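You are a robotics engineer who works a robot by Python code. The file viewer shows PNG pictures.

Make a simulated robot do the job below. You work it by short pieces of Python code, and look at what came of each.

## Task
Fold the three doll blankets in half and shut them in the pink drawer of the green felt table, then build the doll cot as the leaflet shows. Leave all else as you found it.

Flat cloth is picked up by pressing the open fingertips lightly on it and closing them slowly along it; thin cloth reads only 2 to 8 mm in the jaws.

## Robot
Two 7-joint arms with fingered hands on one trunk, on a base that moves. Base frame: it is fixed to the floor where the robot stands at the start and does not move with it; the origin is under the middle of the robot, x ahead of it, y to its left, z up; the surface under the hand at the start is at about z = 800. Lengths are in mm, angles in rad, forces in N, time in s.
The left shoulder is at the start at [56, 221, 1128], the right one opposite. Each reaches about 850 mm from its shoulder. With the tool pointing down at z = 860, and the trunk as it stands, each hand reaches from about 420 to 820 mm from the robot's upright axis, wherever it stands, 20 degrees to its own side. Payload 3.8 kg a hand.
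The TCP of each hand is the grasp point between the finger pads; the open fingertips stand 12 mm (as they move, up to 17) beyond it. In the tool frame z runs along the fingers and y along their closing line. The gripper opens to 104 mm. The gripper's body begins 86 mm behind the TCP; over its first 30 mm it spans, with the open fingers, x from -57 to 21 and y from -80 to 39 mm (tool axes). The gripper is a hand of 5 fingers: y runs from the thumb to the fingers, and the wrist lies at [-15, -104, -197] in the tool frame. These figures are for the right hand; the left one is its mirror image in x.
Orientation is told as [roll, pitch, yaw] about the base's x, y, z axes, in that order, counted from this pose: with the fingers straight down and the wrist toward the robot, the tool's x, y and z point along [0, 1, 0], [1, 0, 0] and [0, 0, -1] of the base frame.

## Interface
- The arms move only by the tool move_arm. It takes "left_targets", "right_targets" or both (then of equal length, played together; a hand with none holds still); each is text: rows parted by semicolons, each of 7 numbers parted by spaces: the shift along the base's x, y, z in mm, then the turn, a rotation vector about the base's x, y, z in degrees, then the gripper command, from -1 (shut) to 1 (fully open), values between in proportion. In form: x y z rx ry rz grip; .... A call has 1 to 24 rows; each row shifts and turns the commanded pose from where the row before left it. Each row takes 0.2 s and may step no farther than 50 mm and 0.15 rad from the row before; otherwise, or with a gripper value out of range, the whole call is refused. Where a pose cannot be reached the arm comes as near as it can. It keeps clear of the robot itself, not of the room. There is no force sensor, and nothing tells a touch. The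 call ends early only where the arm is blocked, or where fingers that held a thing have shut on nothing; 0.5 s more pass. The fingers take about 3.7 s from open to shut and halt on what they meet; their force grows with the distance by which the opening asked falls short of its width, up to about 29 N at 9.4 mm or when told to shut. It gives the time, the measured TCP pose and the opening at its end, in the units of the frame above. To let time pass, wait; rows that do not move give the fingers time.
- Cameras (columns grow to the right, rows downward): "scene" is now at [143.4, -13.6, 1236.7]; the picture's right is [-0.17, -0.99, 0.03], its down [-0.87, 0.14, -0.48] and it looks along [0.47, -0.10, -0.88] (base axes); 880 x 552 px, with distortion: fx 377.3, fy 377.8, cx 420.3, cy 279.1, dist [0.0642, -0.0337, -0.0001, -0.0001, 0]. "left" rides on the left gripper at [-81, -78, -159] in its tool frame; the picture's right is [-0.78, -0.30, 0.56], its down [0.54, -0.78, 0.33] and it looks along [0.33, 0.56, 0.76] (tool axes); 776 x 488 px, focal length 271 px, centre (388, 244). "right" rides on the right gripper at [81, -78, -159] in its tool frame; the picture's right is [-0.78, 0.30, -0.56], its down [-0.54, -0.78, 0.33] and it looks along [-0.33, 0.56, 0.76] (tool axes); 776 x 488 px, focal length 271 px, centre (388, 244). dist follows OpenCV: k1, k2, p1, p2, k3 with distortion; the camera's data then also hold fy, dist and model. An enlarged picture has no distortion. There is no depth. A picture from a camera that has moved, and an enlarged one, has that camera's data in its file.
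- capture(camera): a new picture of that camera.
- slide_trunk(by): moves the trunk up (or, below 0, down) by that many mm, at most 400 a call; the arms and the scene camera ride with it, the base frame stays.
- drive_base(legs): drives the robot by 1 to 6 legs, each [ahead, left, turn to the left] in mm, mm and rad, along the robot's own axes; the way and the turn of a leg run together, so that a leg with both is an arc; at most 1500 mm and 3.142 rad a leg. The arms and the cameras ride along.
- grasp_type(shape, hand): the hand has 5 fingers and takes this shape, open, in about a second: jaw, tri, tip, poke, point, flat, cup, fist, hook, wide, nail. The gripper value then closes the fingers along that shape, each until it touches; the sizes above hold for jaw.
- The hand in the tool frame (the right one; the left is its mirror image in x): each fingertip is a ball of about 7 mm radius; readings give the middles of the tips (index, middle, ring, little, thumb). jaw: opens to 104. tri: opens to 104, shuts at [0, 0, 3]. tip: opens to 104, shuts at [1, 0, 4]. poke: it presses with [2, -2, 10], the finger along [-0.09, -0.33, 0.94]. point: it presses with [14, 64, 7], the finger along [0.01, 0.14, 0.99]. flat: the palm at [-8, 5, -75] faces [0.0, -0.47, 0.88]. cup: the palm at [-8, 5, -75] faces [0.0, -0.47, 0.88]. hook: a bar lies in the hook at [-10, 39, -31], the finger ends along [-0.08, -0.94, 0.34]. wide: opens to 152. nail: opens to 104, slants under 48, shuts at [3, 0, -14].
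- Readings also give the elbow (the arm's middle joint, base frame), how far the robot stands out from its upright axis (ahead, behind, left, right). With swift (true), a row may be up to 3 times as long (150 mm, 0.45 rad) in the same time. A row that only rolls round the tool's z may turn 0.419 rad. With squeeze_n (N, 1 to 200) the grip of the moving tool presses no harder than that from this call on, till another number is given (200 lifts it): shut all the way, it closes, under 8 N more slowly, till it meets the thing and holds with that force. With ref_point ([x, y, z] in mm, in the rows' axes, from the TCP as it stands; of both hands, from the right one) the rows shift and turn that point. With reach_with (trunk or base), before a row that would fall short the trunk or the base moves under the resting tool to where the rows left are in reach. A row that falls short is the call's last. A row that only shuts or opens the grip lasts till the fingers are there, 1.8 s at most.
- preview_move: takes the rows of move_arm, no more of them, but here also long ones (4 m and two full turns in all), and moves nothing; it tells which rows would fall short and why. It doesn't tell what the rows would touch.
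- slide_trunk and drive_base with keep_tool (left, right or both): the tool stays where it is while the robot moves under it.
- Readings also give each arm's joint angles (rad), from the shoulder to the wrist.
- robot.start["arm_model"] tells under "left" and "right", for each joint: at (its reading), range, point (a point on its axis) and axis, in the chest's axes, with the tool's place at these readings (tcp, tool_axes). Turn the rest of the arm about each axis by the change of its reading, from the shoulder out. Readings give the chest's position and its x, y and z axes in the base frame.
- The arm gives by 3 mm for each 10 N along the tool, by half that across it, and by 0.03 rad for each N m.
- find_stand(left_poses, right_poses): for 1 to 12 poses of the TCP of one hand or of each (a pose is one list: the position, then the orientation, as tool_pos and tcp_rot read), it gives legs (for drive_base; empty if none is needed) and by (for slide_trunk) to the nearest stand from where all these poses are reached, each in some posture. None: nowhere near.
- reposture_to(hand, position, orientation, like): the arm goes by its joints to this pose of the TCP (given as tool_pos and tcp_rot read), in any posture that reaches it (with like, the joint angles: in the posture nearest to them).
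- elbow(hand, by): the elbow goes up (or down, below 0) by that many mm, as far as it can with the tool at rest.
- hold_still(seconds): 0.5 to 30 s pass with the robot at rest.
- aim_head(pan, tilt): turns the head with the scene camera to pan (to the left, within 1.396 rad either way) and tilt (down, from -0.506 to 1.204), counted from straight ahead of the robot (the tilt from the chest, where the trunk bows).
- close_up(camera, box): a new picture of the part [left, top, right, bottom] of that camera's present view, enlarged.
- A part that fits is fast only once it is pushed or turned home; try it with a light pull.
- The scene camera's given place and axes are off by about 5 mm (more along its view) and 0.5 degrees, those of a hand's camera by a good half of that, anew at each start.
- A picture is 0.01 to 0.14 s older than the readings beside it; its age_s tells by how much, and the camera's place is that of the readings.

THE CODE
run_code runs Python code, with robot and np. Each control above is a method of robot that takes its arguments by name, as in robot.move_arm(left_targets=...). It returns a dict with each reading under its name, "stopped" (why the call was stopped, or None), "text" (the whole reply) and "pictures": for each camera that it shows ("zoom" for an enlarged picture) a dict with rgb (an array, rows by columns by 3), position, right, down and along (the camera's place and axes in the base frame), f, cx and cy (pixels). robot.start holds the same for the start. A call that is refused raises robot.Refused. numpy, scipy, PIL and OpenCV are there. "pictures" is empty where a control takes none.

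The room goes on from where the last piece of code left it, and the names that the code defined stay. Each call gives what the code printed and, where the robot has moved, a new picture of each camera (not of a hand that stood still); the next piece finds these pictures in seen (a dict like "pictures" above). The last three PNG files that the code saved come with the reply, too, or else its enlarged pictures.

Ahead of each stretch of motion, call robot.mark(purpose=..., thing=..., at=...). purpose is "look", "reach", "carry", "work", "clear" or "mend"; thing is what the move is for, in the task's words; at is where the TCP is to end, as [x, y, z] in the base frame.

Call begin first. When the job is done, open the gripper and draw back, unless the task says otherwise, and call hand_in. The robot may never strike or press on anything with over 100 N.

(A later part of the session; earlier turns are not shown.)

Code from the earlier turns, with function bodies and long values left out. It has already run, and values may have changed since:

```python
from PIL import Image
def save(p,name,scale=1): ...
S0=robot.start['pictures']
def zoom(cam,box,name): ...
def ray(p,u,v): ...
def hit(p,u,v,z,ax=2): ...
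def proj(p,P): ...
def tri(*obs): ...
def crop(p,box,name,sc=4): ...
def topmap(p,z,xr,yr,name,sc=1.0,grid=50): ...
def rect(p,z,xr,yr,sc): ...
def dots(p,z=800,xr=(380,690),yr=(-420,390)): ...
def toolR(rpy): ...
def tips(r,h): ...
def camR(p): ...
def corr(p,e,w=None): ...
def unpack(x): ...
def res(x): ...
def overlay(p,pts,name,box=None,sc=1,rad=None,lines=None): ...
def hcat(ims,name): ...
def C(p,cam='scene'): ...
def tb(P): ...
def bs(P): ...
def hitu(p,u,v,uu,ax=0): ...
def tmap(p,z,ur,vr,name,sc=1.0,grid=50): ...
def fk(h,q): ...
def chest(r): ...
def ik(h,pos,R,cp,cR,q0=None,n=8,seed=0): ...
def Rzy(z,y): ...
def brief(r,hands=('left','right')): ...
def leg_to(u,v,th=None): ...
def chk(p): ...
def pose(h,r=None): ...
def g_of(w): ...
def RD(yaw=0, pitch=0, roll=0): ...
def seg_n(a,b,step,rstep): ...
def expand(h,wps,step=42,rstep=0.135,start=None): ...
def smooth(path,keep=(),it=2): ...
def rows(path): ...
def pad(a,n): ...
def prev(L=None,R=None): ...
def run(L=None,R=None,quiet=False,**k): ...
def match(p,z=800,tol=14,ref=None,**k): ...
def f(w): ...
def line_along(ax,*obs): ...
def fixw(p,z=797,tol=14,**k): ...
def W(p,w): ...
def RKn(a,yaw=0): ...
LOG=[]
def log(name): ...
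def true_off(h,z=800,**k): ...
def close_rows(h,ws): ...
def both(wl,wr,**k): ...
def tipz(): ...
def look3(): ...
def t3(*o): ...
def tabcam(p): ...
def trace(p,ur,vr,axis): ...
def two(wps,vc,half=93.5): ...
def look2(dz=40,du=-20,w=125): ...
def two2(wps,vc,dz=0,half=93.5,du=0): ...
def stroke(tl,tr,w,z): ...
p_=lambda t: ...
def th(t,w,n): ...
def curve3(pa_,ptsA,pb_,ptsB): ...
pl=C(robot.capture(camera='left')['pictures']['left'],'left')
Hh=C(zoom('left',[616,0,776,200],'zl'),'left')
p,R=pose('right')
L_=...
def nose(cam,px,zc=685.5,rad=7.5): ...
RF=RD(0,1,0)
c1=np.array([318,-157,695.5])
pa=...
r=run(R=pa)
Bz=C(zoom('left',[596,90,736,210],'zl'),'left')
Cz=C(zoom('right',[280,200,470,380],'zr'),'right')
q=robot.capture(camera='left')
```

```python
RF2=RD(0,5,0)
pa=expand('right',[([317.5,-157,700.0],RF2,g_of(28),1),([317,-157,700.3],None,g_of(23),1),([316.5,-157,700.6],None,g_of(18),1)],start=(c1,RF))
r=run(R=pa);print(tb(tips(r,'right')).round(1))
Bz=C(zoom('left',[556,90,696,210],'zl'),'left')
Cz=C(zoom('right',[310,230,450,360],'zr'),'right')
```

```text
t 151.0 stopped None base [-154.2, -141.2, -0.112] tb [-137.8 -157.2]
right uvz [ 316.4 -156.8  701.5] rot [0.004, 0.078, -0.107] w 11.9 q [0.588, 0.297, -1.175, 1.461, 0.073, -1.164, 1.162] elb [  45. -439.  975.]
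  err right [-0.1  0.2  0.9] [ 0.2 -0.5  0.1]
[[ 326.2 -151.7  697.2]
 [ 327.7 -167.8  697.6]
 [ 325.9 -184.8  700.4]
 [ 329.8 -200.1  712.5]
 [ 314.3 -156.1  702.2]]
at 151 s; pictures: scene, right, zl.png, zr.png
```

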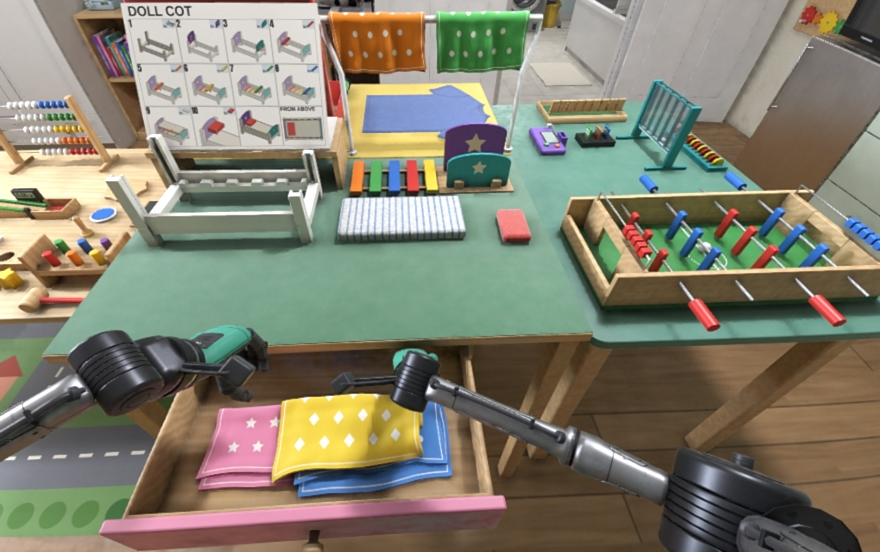

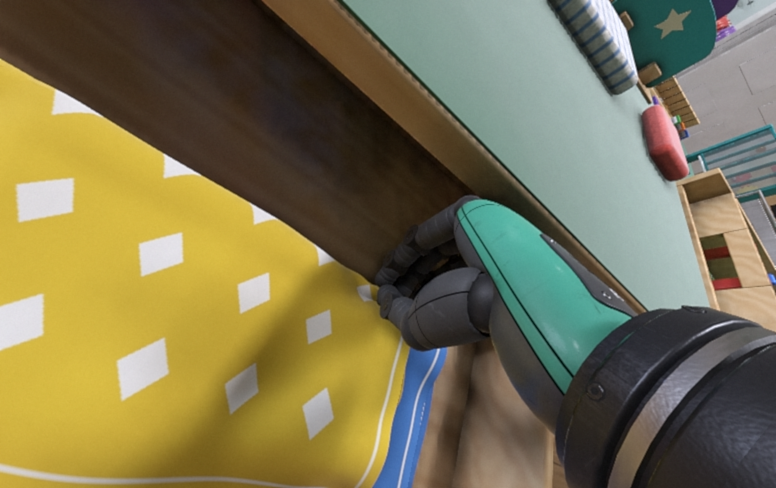

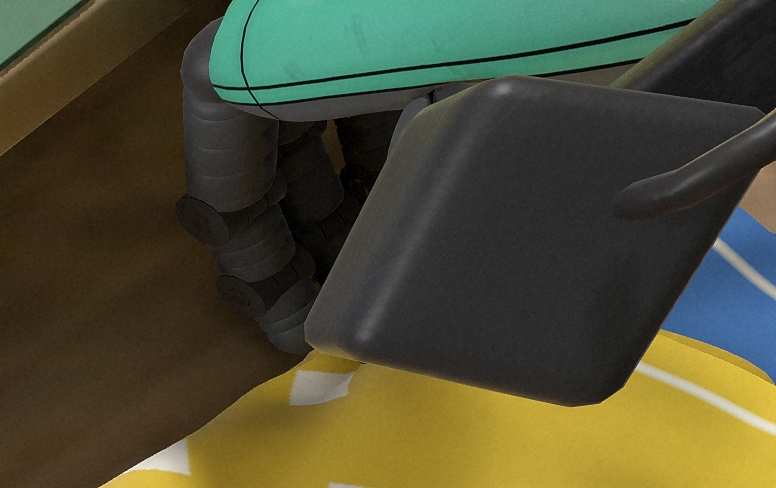

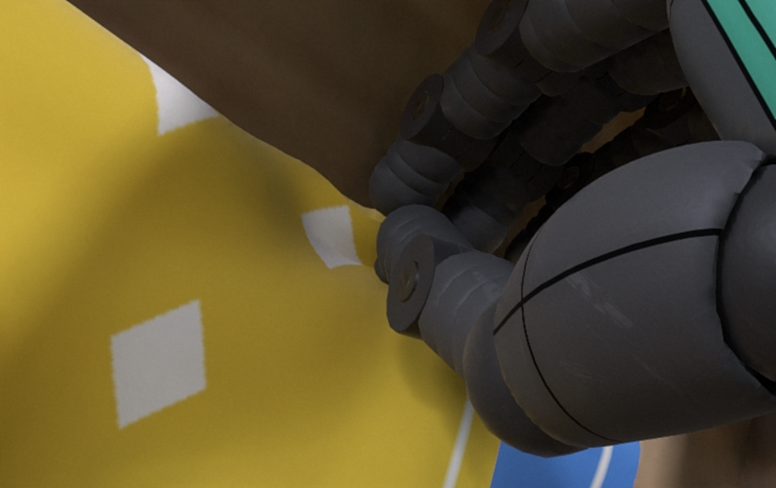

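```python
print(r['right_fingertips'])
Cz=C(zoom('right',[340,255,420,320],'zr'),'right')
im=Image.fromarray(np.clip((Cz['rgb']/255.)**0.6*255,0,255).astype('uint8'));Cz2=dict(Cz);Cz2['rgb']=np.array(im)
overlay(Cz2,list(tips(r,'right')),'zr.png',rad=7)
A=C(zoom('scene',[330,340,490,440],'ze'))
```

```text
[[5.1, 10.1, 3.5], [-11.0, 11.5, 3.0], [-28.0, 9.4, 0.3], [-43.2, 12.3, -12.2], [0.8, -2.2, -0.5]]
at 151 s; pictures: zr.png, ze.png
```

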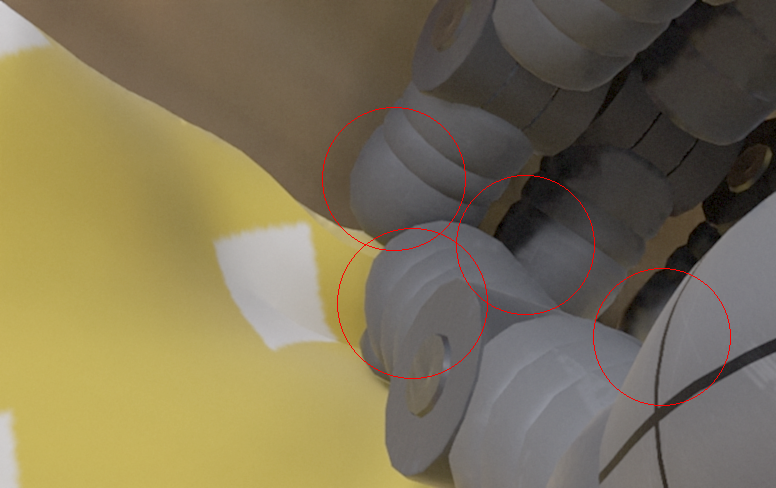

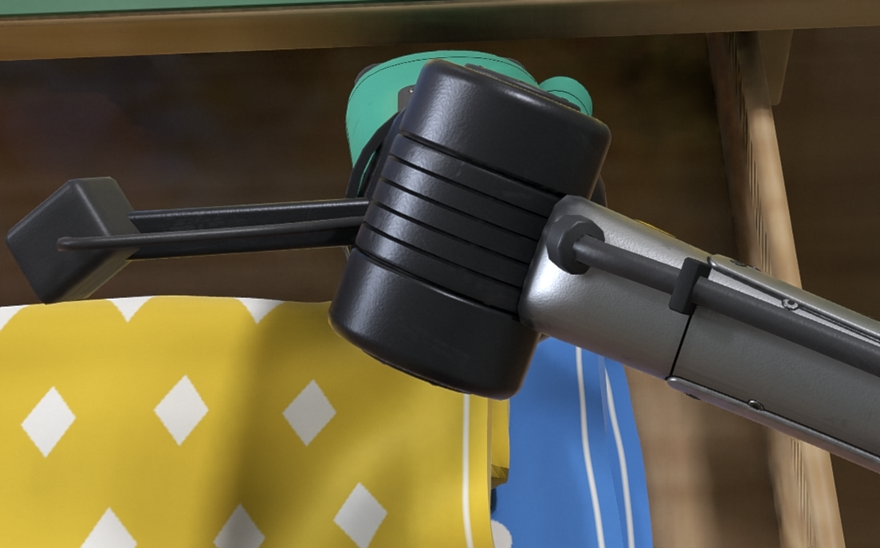

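```python
print([ (l[0] if isinstance(l,(list,tuple)) else list(l.keys())) for l in LOG])
p=C(S0['scene']) if 'scene' in S0 else C(S0)
tmap(p,798,(370,680),(-450,450),'m.png',sc=1.5)
```

```text
['pink hover', 'pink ridge', 'pink over blue', 'pink laid', 'blue laid', 'yellow hover', 'yellow hanging', 'yellow laid']
at 151 s; pictures: m.png
```

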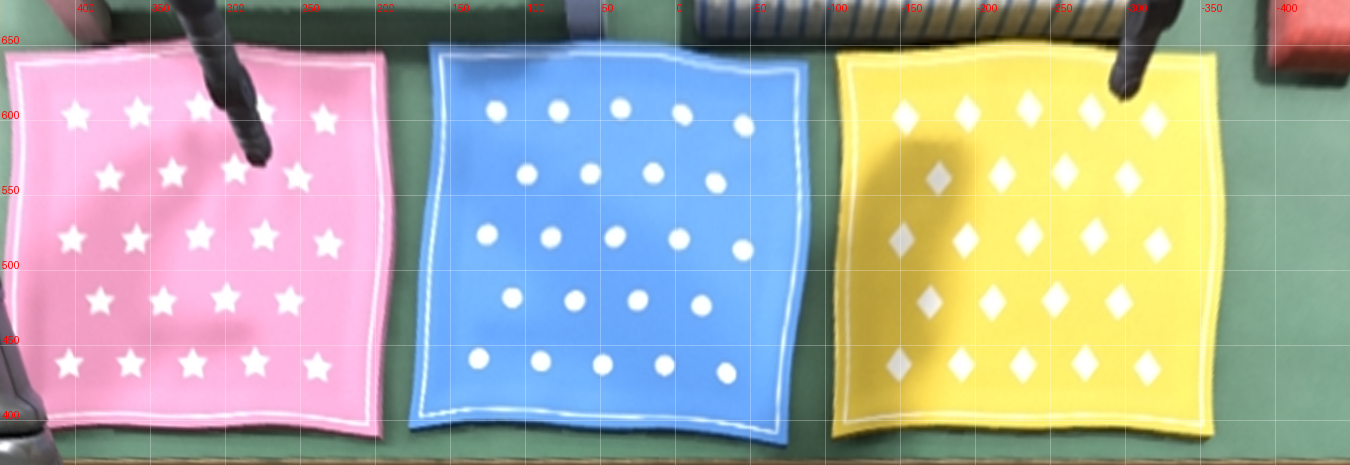

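```python
RF3=RD(0,10,0)
robot.mark(purpose='mend',thing='yellow doll blanket',at=bs([305,-157,704]).tolist())
pa=expand('right',[([313,-157,712],RF2,g_of(18),1),([304,-157,720],RF3,g_of(41),1),(None,None,None,1)],start=(np.array([316.5,-157,700.6]),RF2))
r=run(R=pa);print(r['right_fingertips'],tb(tips(r,'right')).round(1))
Bz=C(zoom('left',[516,60,696,230],'zl'),'left')
Cz=C(zoom('right',[240,200,470,420],'zr'),'right')
```

```text
t 152.1 stopped None base [-154.2, -141.2, -0.112] tb [-137.8 -157.2]
right uvz [ 303.6 -157.2  720.2] rot [0.009, 0.168, -0.106] w 40.2 q [0.599, 0.307, -1.14, 1.525, 0.183, -1.262, 1.101] elb [  49. -442.  978.]
  err right [-0.4 -0.2  0.2] [ 0.5 -0.4  0.1]
[[6.7, 27.5, 3.4], [-11.2, 26.6, 4.1], [-27.9, 28.0, 1.5], [-43.5, 30.5, -12.3], [-0.2, -28.4, 3.5]] [[ 330.1 -150.3  712.3]
 [ 329.2 -168.2  711.6]
 [ 331.  -184.9  713.8]
 [ 335.8 -200.7  726.8]
 [ 275.  -157.4  721.5]]
at 152 s; pictures: scene, right, zl.png, zr.png
```

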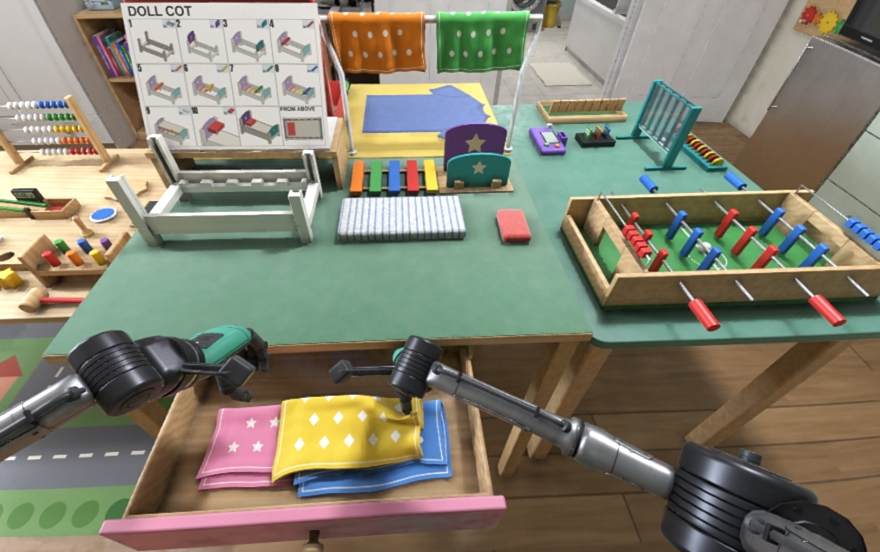

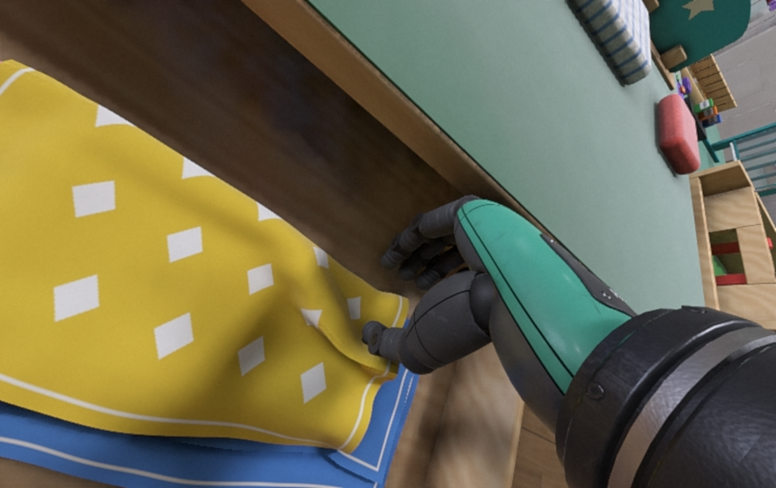

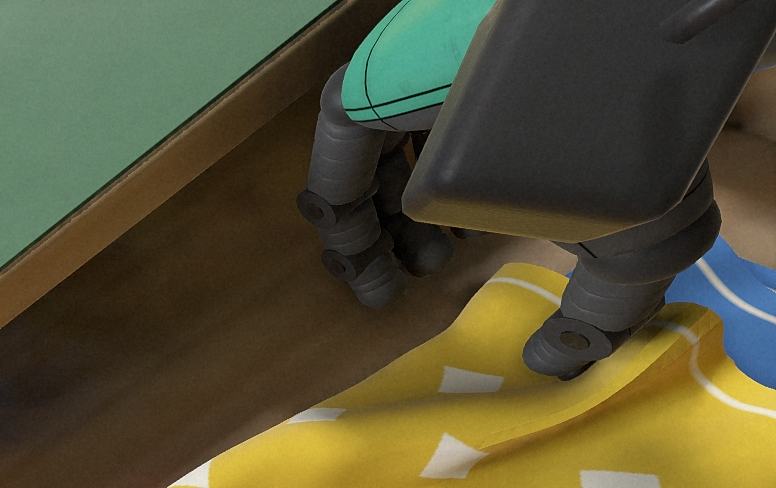

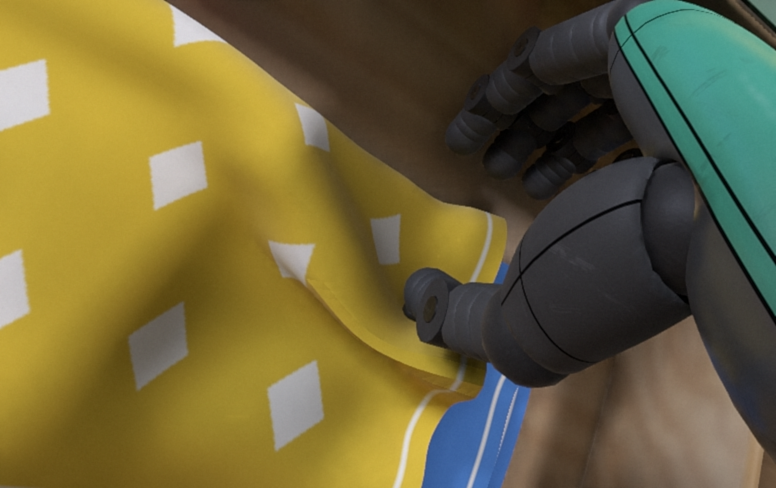

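```python
Bz=C(zoom('left',[610,110,700,185],'zl'),'left')
Cz=C(zoom('right',[300,280,430,400],'zr'),'right')
A=C(zoom('scene',[350,370,470,445],'ze'))
```

```text
at 152 s; pictures: zl.png, zr.png, ze.png
```

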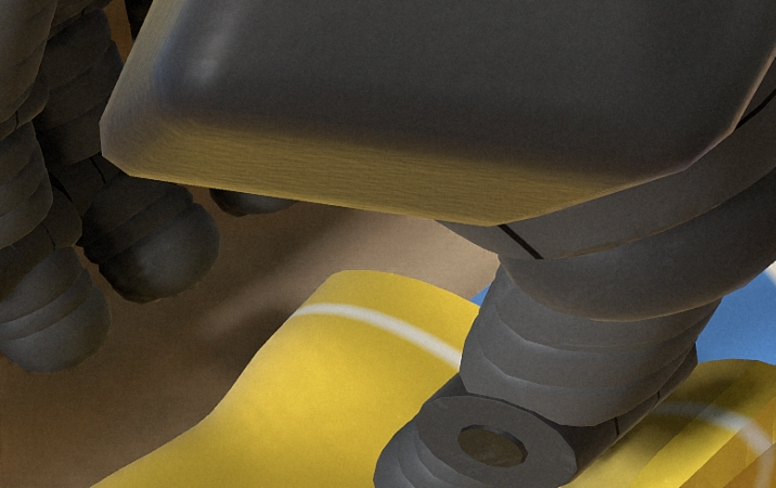

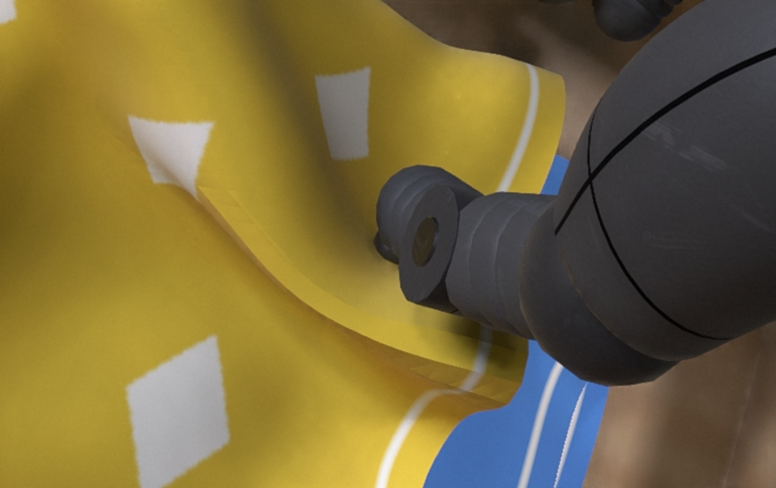

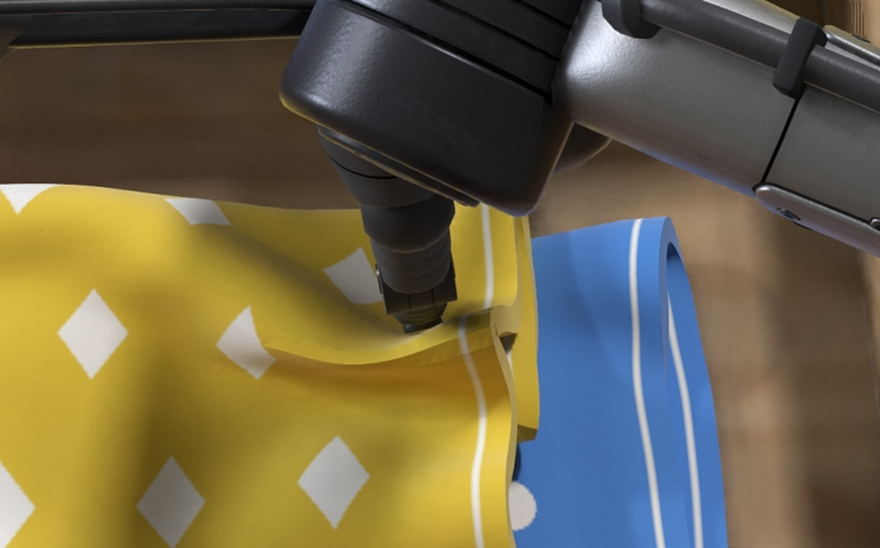

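```python
Bz=C(zoom('left',[516,60,696,230],'zl'),'left')
print('d35 far tip',t3((Bz,446,366),(Cz,370,67),(A,361,247)))
print('d35 centre',t3((Bz,470,381),(Cz,346,113)))
print('d35 near tip',t3((Bz,497,393),(Cz,333,160)))
print('d15',t3((Cz,180,415),(A,335,481)))
print('d24',t3((Cz,175,150),(A,247,344),(Bz,452,458)))
print('line on ridge',t3((Cz,484,345),(A,463,322),(Bz,690,330)))
print('line at fold',t3((Cz,528,65),(Bz,487,280),(A,486,205)))
print('blue fold line',tb(hit(A,637,220,692)))
for px in[(500,265),(460,315),(440,335),(400,360),(350,385)]: print('L',nose(Bz,px).round(1))
for px in[(530,62),(480,52),(440,42),(400,15)]: print('R',nose(Cz,px).round(1))
pr=C(seen['right'],'right')
print('table edge', [hitu(pr,*px,768,2).round(1) for px in[(243,0),(350,100),(440,178)]],[hitu(pr,*px,795,2).round(1) for px in[(312,0),(400,90),(500,190)]])
```

```text
d35 far tip (array([ 298.5, -146.2,  705.5]), array([2. , 2. , 0.2]))
d35 centre (array([ 286.4, -140. ,  718.7]), array([2., 2.]))
d35 near tip (array([ 278.4, -140.5,  720.6]), array([2., 2.]))
d15 (array([ 235.9, -139.6,  715.9]), array([0.5, 0.5]))
d24 (array([ 269.8, -118.8,  716.7]), array([2. , 0.4, 2.3]))
line on ridge (array([ 261.9, -170.3,  737. ]), array([0.5, 1.1, 0.8]))
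line at fold (array([ 315. , -178.8,  699.5]), array([1.2, 3.8, 3.4]))
blue fold line [ 309.098 -216.768  692.   ]
L [ 325.8 -194.6  685.5]
L [ 319.  -173.   685.5]
L [ 317.1 -163.7  685.5]
L [ 317.8 -149.   685.5]
L [ 320.7 -132.   685.5]
R [ 319.4 -187.9  685.5]
R [ 315.5 -175.8  685.5]
R [ 312.9 -166.4  685.5]
R [ 313.4 -155.7  685.5]
table edge [array([377.7,  -1.4, 768. ]), array([374.2, -66.3, 768. ]), array([ 374.4, -137.2,  768. ])] [array([377.2, -31.8, 795. ]), array([374.5, -83.9, 795. ]), array([ 371.7, -163.2,  795. ])]
at 152 s; pictures: zl.png
```

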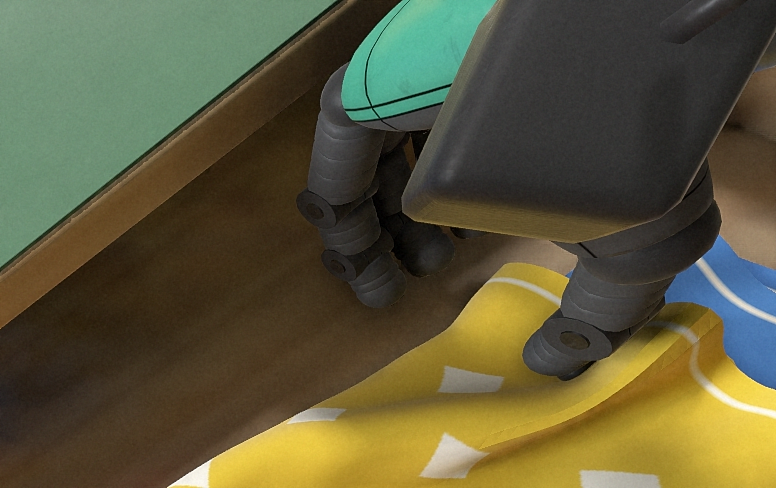

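```python
RF4=RD(0,13,0);c2=np.array([300.5,-157,705.5])
pa=expand('right',[([301.5,-157,712],RF4,None,1),(c2,None,None,1)],start=(np.array([304,-157,720.]),RF3))
r=run(R=pa);print(r['right_fingertips'],tb(tips(r,'right')).round(1))
Bz=C(zoom('left',[516,90,696,230],'zl'),'left')
Cz=C(zoom('right',[280,220,450,400],'zr'),'right')
```

```text
t 152.8 stopped None base [-154.2, -141.2, -0.112] tb [-137.8 -157.2]
right uvz [ 300.3 -157.3  706.3] rot [0.002, 0.223, -0.108] w 40.9 q [0.602, 0.281, -1.133, 1.459, 0.23, -1.255, 1.068] elb [  51. -435.  977.]
  err right [-0.2 -0.3  0.8] [ 0.1 -0.2  0.1]
[[6.7, 27.5, 3.4], [-11.2, 26.6, 4.1], [-27.9, 28.0, 1.5], [-43.5, 30.5, -12.3], [-0.2, -28.4, 3.5]] [[ 326.4 -150.6  696.9]
 [ 325.3 -168.5  696.4]
 [ 327.3 -185.2  698.6]
 [ 332.8 -200.8  711.5]
 [ 271.8 -157.6  709.2]]
at 153 s; pictures: scene, right, zl.png, zr.png
```

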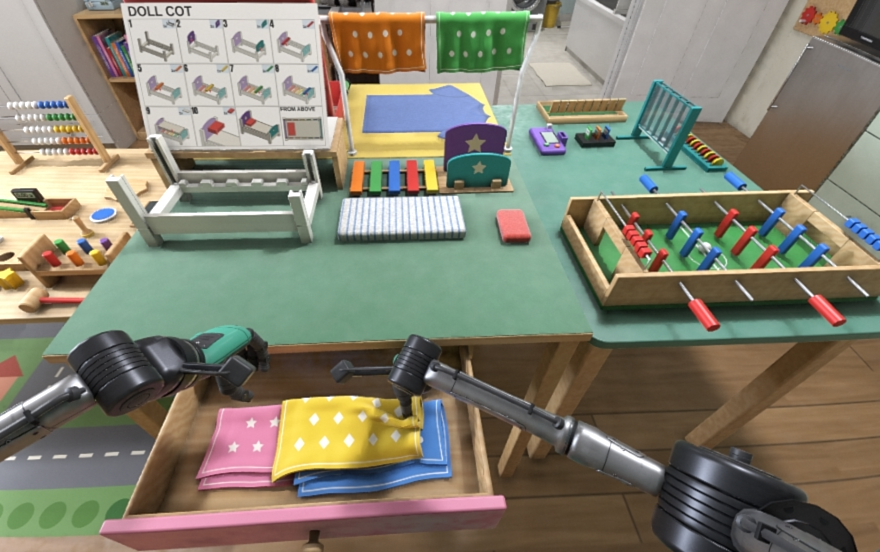

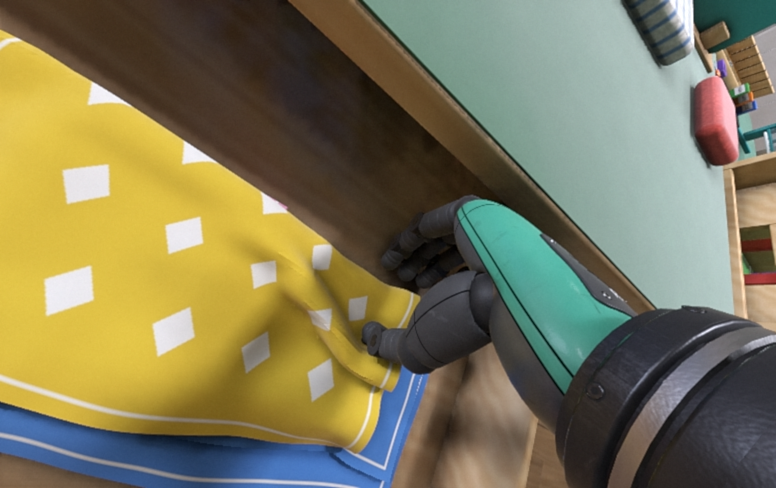

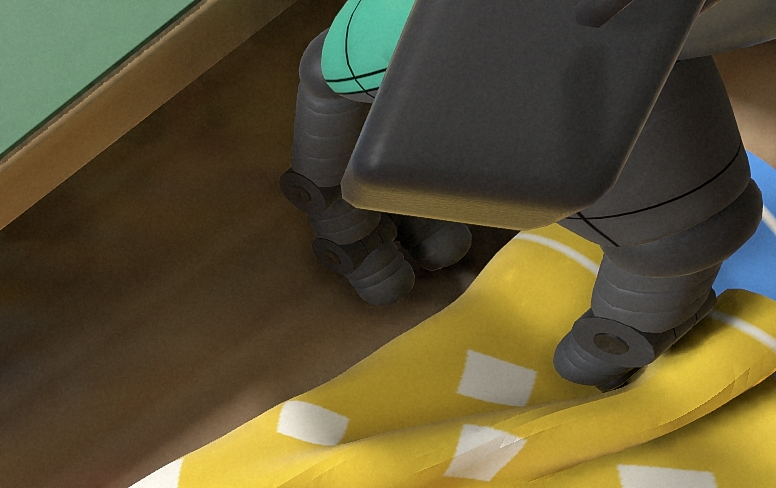

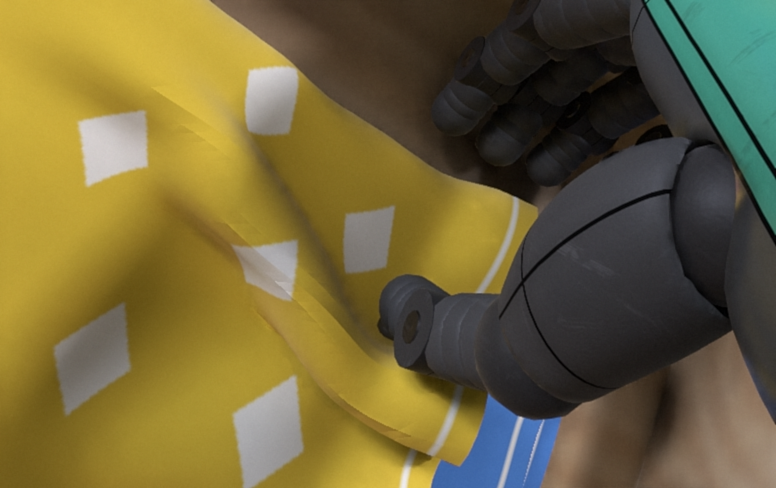

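```python
pa=expand('right',[(c2+[1,0,0],None,g_of(36),1),(c2+[2,0,-0.3],None,g_of(31),1),(c2+[3,0,-0.6],None,g_of(26),1),(c2+[3.5,0,-1],None,g_of(21),1)],start=(c2,RF4))
r=run(R=pa);print(r['right_fingertips'],tb(tips(r,'right')).round(1))
Bz=C(zoom('left',[516,90,696,230],'zl'),'left')
Cz=C(zoom('right',[280,220,450,400],'zr'),'right')
```

```text
t 154.8 stopped None base [-154.2, -141.2, -0.112] tb [-137.8 -157.2]
right uvz [ 303.7 -157.5  705.8] rot [0.002, 0.222, -0.108] w 16.4 q [0.607, 0.276, -1.131, 1.447, 0.232, -1.248, 1.063] elb [  52. -434.  977.]
  err right [-0.3 -0.5  1.3] [ 0.1 -0.3  0.1]
[[5.9, 13.1, 2.5], [-11.5, 12.2, 2.9], [-27.8, 11.1, 0.5], [-42.1, 12.6, -11.9], [1.2, -7.6, -0.1]] [[ 316.  -151.6  700.5]
 [ 315.  -169.   700.3]
 [ 314.5 -185.3  702.8]
 [ 318.7 -199.6  714.6]
 [ 296.3 -156.4  707.6]]
at 155 s; pictures: scene, right, zl.png, zr.png
```

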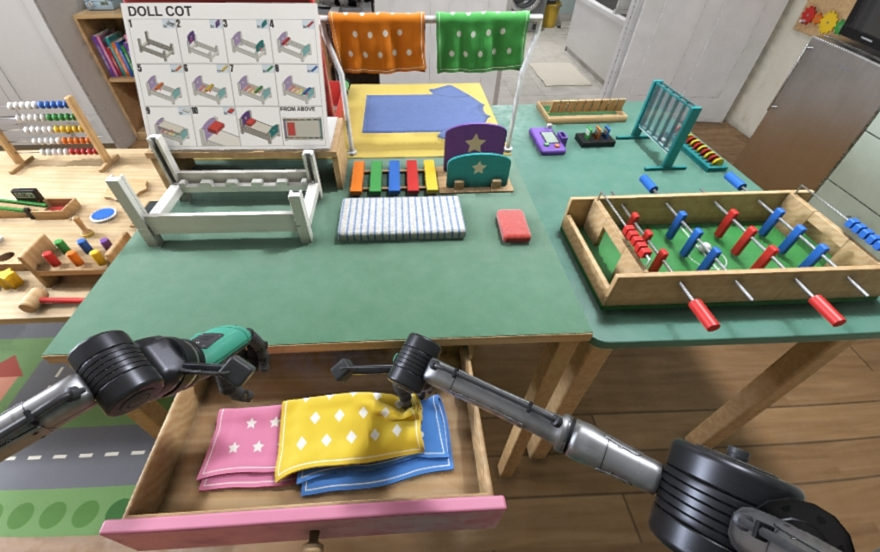

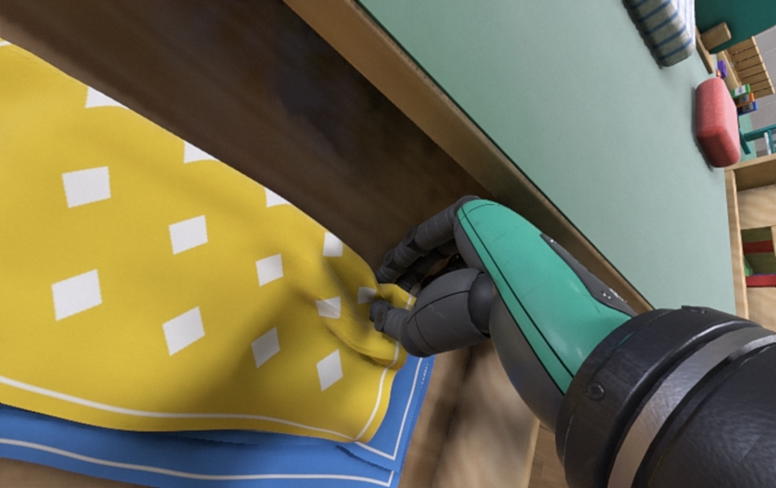

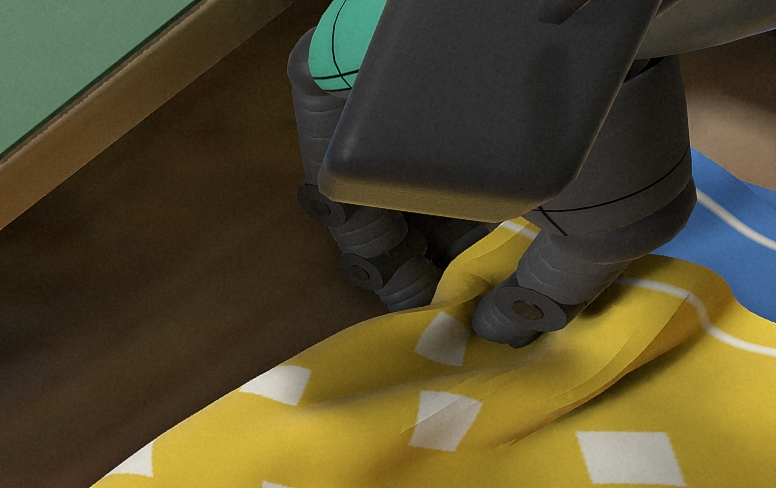

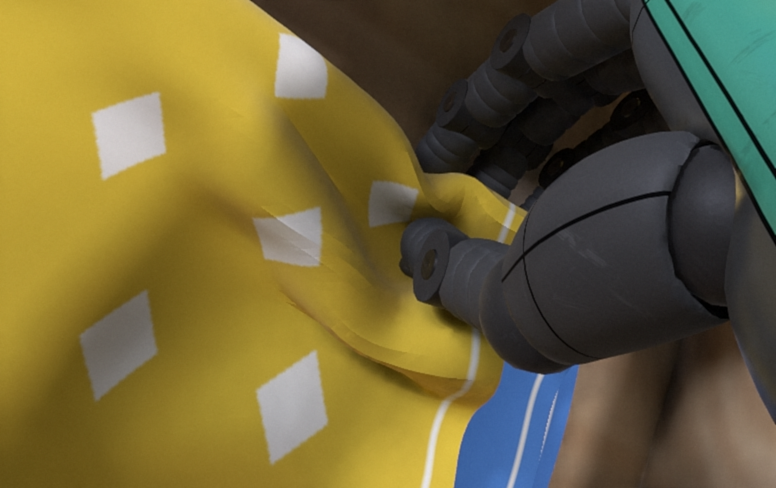

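```python
c3=c2+[3.5,0,-1]
r=run(R=expand('right',[(c3+[-0.5,0,2],None,None,1),(None,None,-1,1),(None,None,-1,1)],start=(c3,RF4)),squeeze_n=7)
print(r['right_fingertips'])
Bz=C(zoom('left',[516,90,696,230],'zl'),'left')
Cz=C(zoom('right',[320,240,450,370],'zr'),'right')
```

```text
t 156.2 stopped None base [-154.2, -141.2, -0.112] tb [-137.8 -157.2]
right uvz [ 302.6 -157.3  706.8] rot [0.002, 0.223, -0.108] w 9.8 q [0.607, 0.278, -1.129, 1.452, 0.232, -1.253, 1.063] elb [  52. -434.  977.]
  err right [-0.9 -0.3  0.3] [ 0.1 -0.2  0.1]
[[6.5, 10.1, 3.7], [-10.5, 8.2, 3.1], [-28.1, 5.7, -0.3], [-42.6, 7.2, -12.3], [-0.2, -11.8, 1.7]]
at 156 s; pictures: scene, zl.png, zr.png
```

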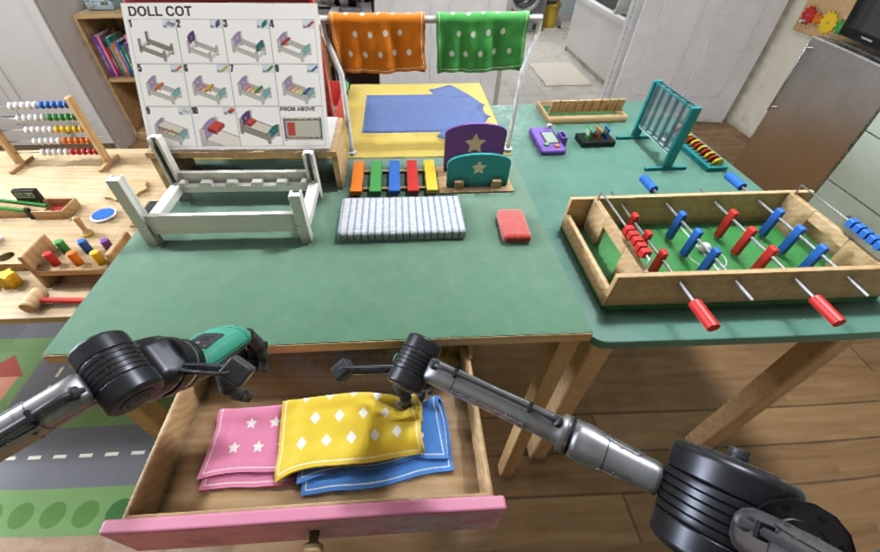

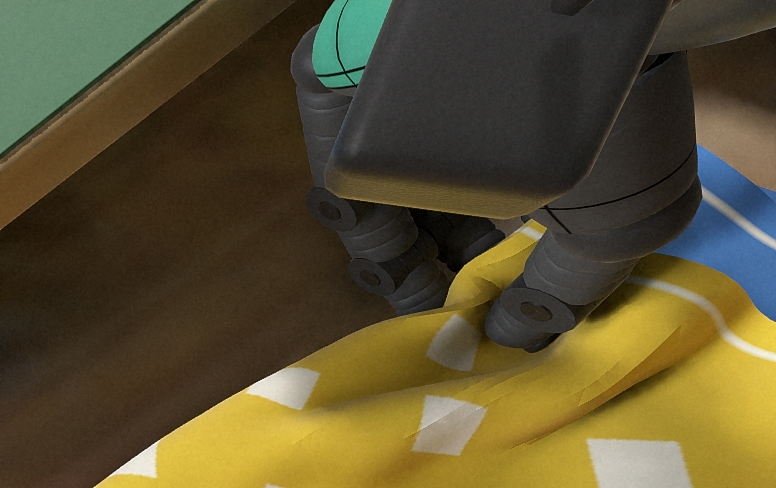

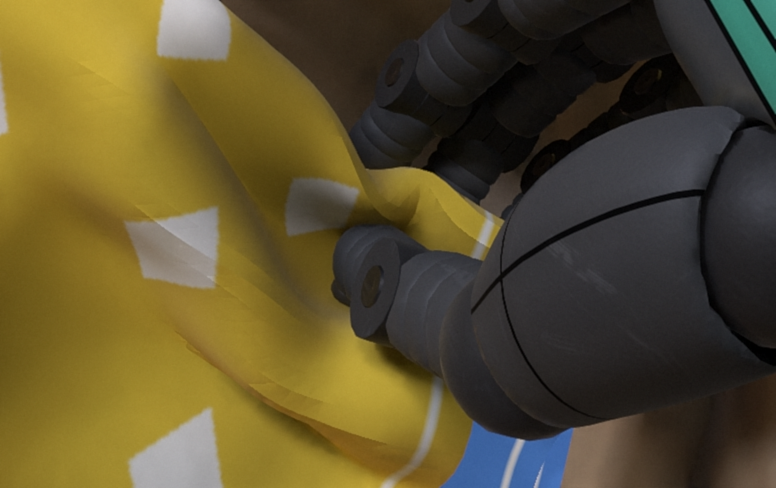

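```python
robot.mark(purpose='mend',thing='yellow doll blanket',at=bs([268,-146,790]).tolist())
r=run(R=expand('right',[([299,-157,718],RD(0,11,0),-1,1),([293,-155,735],RD(0,7,0),-1,1),([285,-152,755],RD(0,4,0),-1,1),([277,-149,773],RD(0,1,0),-1,1),([268,-146,790],RD(0,0,0),-1,1)]))
Bz=C(zoom('left',[480,60,776,330],'zl'),'left')
Cz=C(zoom('right',[150,200,450,450],'zr'),'right')
```

```text
t 157.7 stopped None base [-154.2, -141.2, -0.112] tb [-137.8 -157.2]
right uvz [ 268.8 -145.5  789.9] rot [0.003, 0.002, -0.11] w 9.4 q [0.553, 0.382, -1.185, 1.868, -0.01, -1.45, 1.216] elb [  34. -463.  975.]
  err right [ 0.8  0.5 -0.1] [ 0.2  0.1 -0. ]
at 158 s; pictures: scene, right, zl.png, zr.png
```

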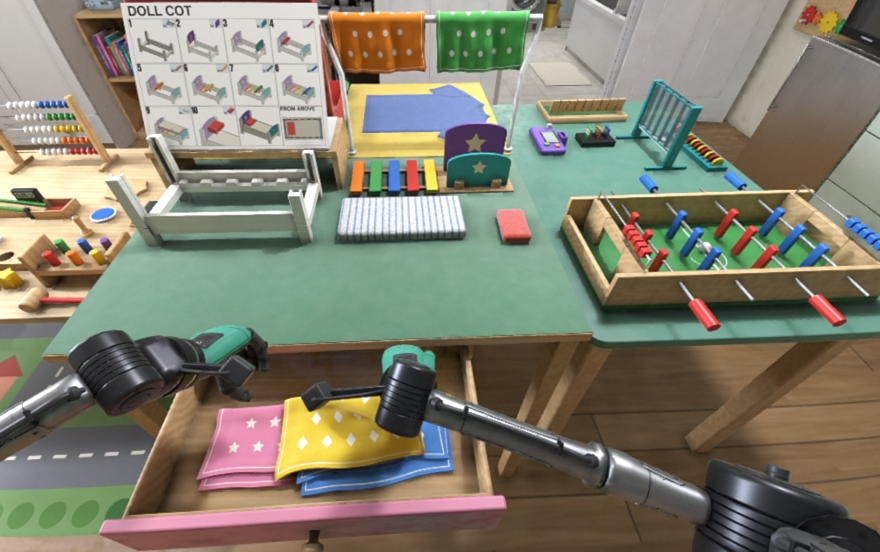

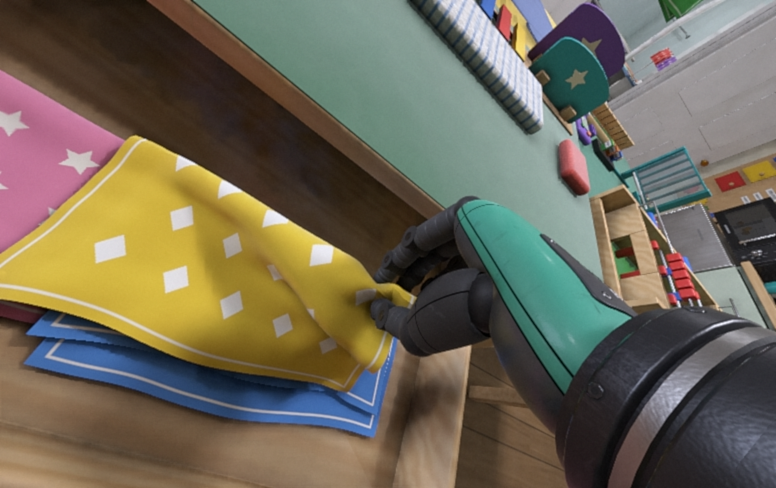

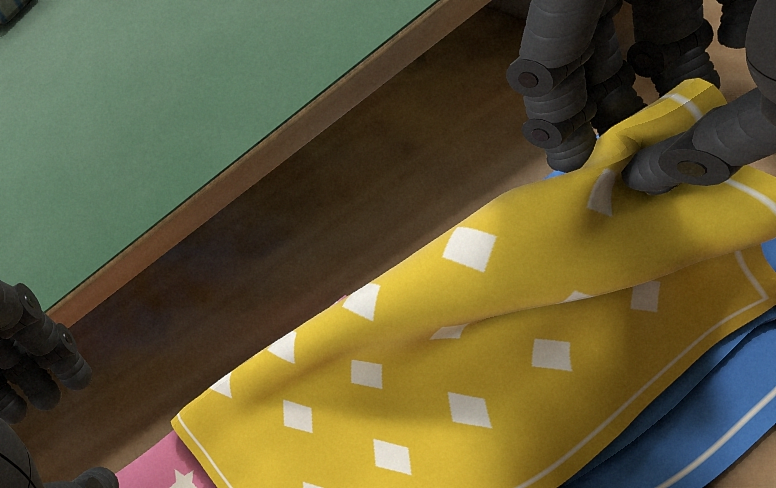

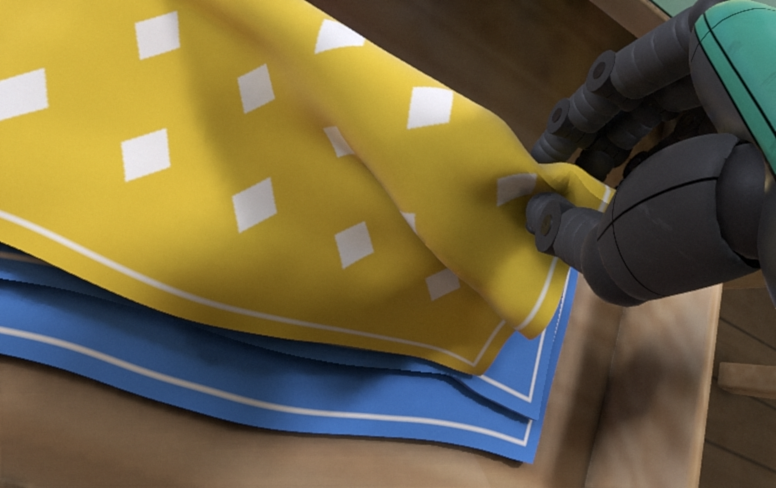

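```python
robot.mark(purpose='mend',thing='yellow doll blanket',at=bs([316,-158,716]).tolist())
R00=RD(0,0,0)
pa=expand('right',[([252,-138,801],RD(0,-2,0),-1,1),([234,-132,805],RD(0,-4,0),-1,1),([225,-131,803],None,-1,1),([232,-136,794],None,-1,1),([248,-140,785],RD(0,-2,0),-1,1),([268,-145,772],R00,-1,1),([288,-151,753],None,-1,1)])
q=prev(R=pa)
if 'every row is in reach' in q['text']:
    r=run(R=pa)
    Bz=C(zoom('left',[480,60,776,330],'zl'),'left')
    Cz=C(zoom('right',[150,200,450,450],'zr'),'right')
```

```text
every row is in reach
right fingertips at the last pose, as now bent (base frame): [[280.0, -176.0, 749.0], [277.0, -193.0, 750.0], [271.0, -210.0, 753.0], [272.0, -225.0, 765.0], [259.0, -180.0, 751.0]]
t 159.9 stopped None base [-154.2, -141.2, -0.112] tb [-137.8 -157.2]
right uvz [ 287.7 -151.2  753. ] rot [0.0, 0.002, -0.11] w 9.4 q [0.564, 0.37, -1.204, 1.726, -0.012, -1.326, 1.232] elb [  36. -460.  975.]
  err right [-0.3 -0.2  0. ] [ 0.   0.1 -0. ]
at 160 s; pictures: scene, right, zl.png, zr.png
```

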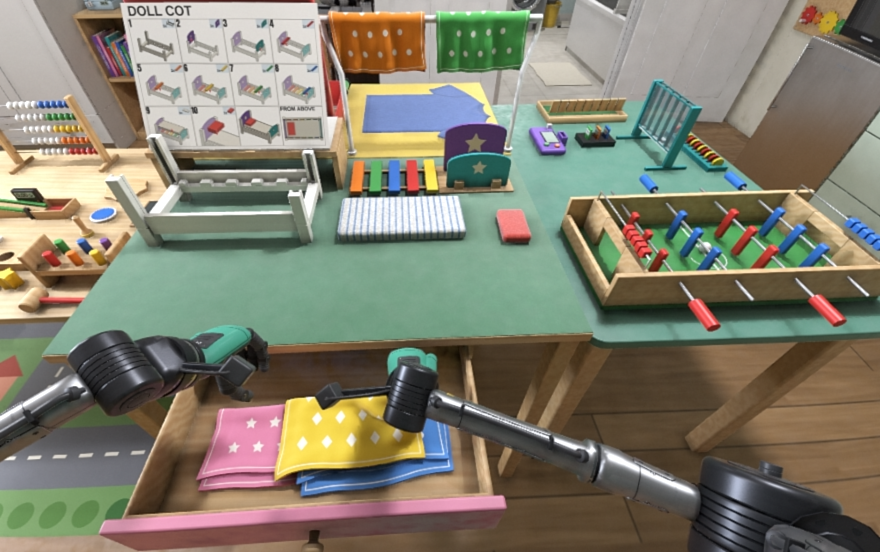

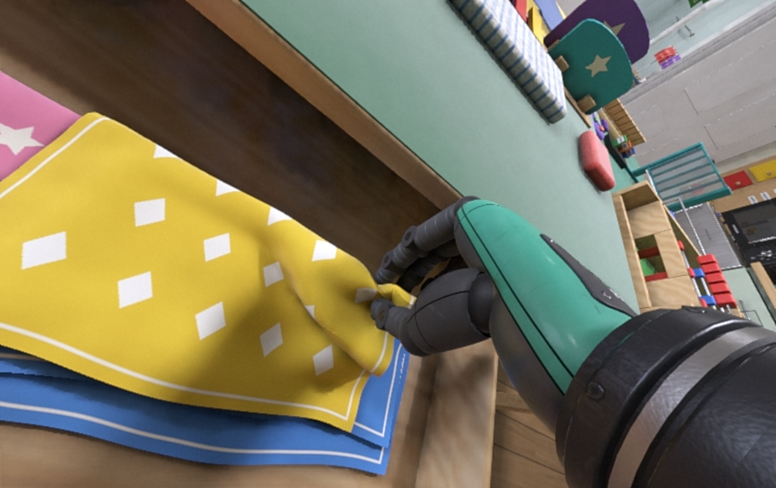

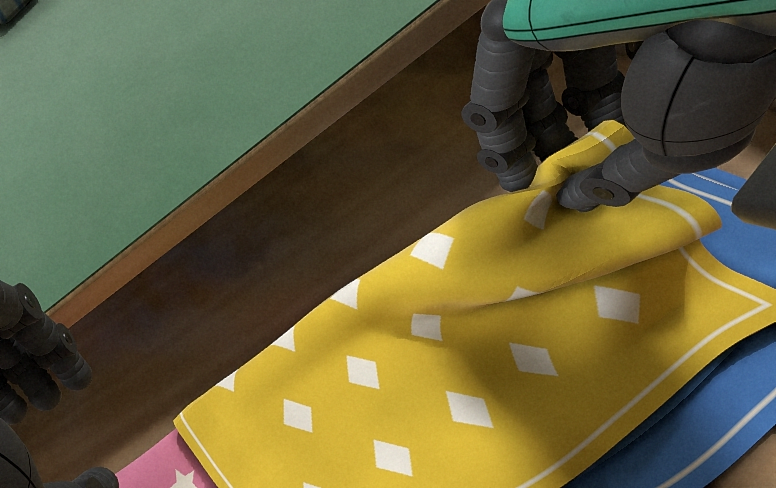

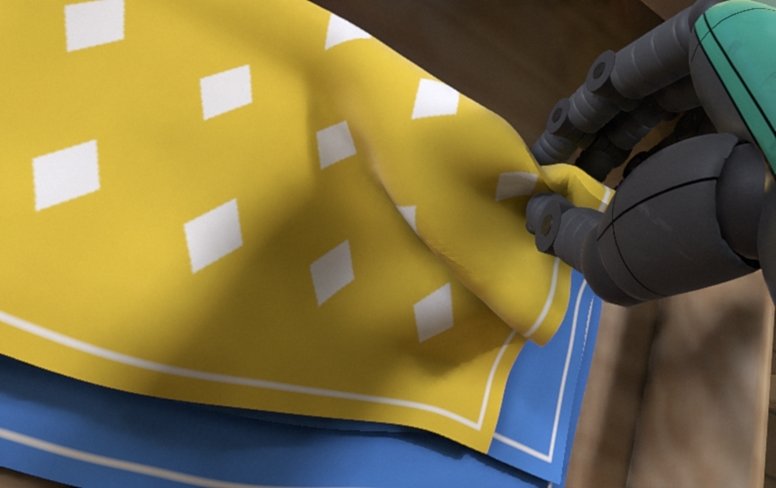

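```python
r=run(R=expand('right',[([304,-155,735],None,-1,1),([317,-158,719],None,-1,1)]))
robot.mark(purpose='clear',thing='yellow doll blanket',at=bs([316,-158,745]).tolist())
r=run(R=expand('right',[([322,-158,718],RD(0,-3,0),g_of(24),1),(None,None,None,1),([320,-158,740],RD(0,-6,0),None,1)]),squeeze_n=200)
print(r['right_fingertips'])
Bz=C(zoom('left',[520,80,776,300],'zl'),'left')
Cz=C(zoom('right',[200,200,450,480],'zr'),'right')
```

```text
t 160.6 stopped None base [-154.2, -141.2, -0.112] tb [-137.8 -157.2]
right uvz [ 317.4 -157.6  719.1] rot [0.0, 0.004, -0.108] w 9.4 q [0.581, 0.33, -1.192, 1.546, -0.005, -1.192, 1.215] elb [  42. -448.  975.]
  err right [0.4 0.4 0.1] [-0.   0.1  0.1]
t 161.9 stopped None base [-154.2, -141.2, -0.112] tb [-137.8 -157.2]
right uvz [ 318.9 -158.7  739.4] rot [0.0, -0.112, -0.11] w 23.8 q [0.553, 0.365, -1.204, 1.637, -0.141, -1.206, 1.276] elb [  34. -458.  973.]
  err right [-1.1 -0.7 -0.6] [-0.  -0.4 -0. ]
[[6.3, 19.2, 4.5], [-11.1, 18.9, 3.6], [-27.7, 20.2, 1.0], [-42.9, 20.9, -12.1], [0.5, -19.9, 3.4]]
at 162 s; pictures: scene, right, zl.png, zr.png
```

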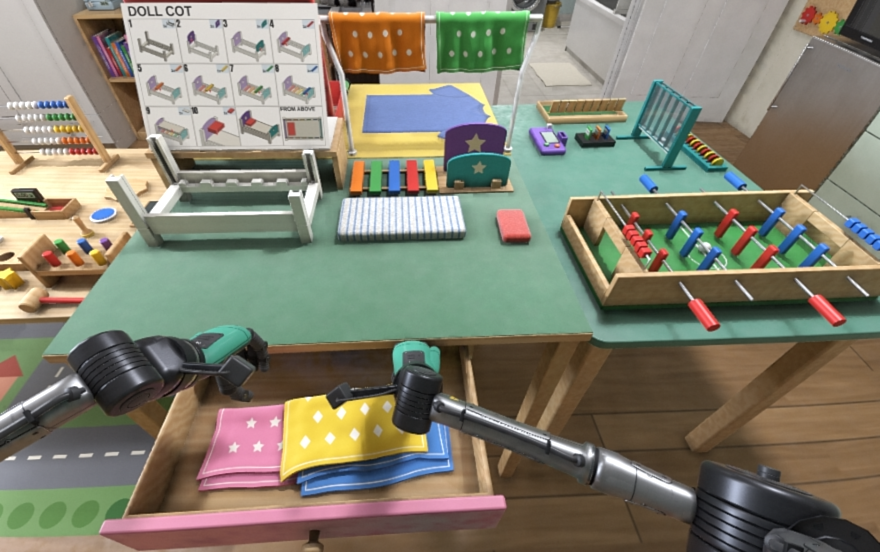

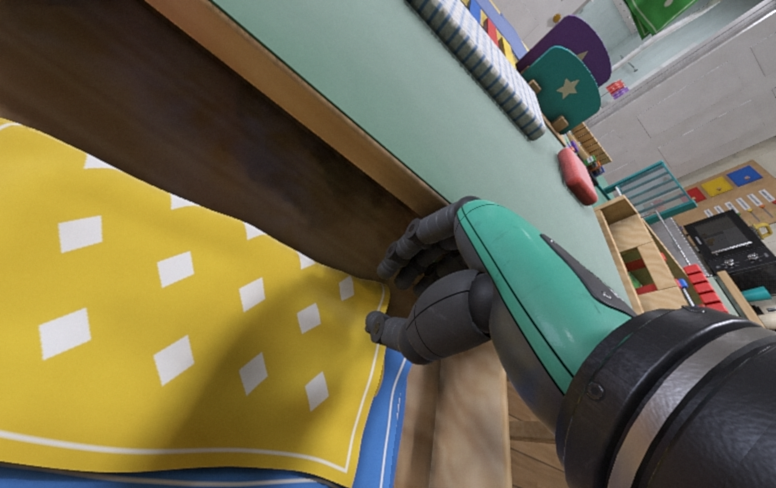

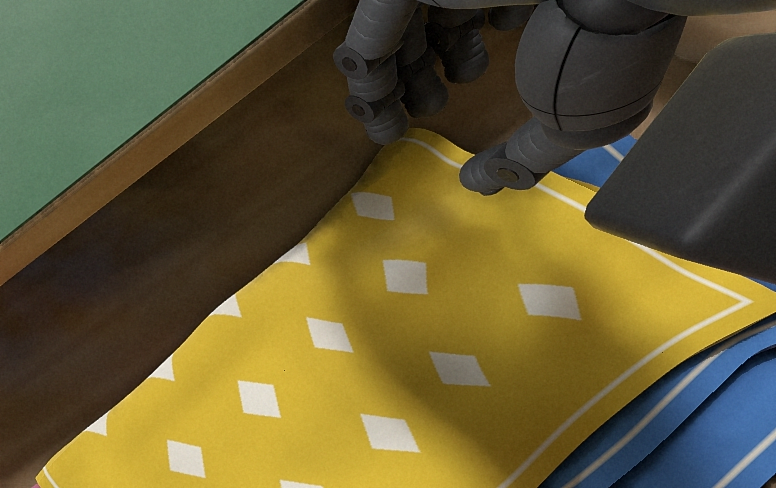

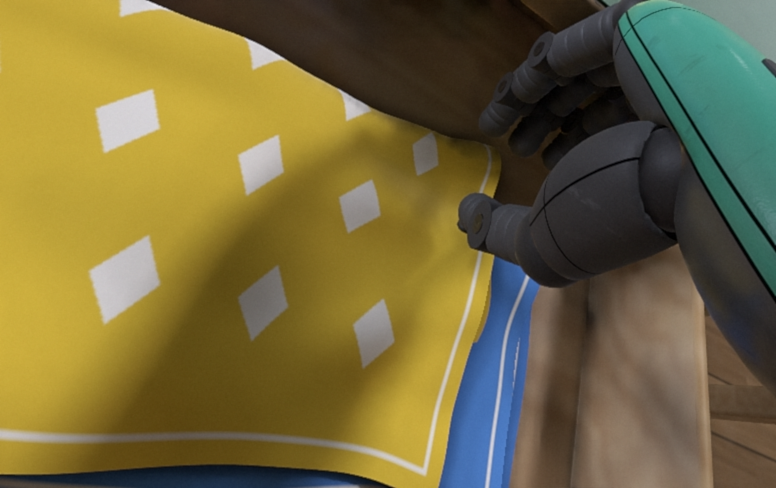

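```python
Cz=C(zoom('right',[320,330,420,480],'zr'),'right')
A=C(zoom('scene',[370,410,470,475],'ze'))
Bz=C(zoom('left',[680,120,776,230],'zl'),'left')
```

```text
at 162 s; pictures: zr.png, ze.png, zl.png
```

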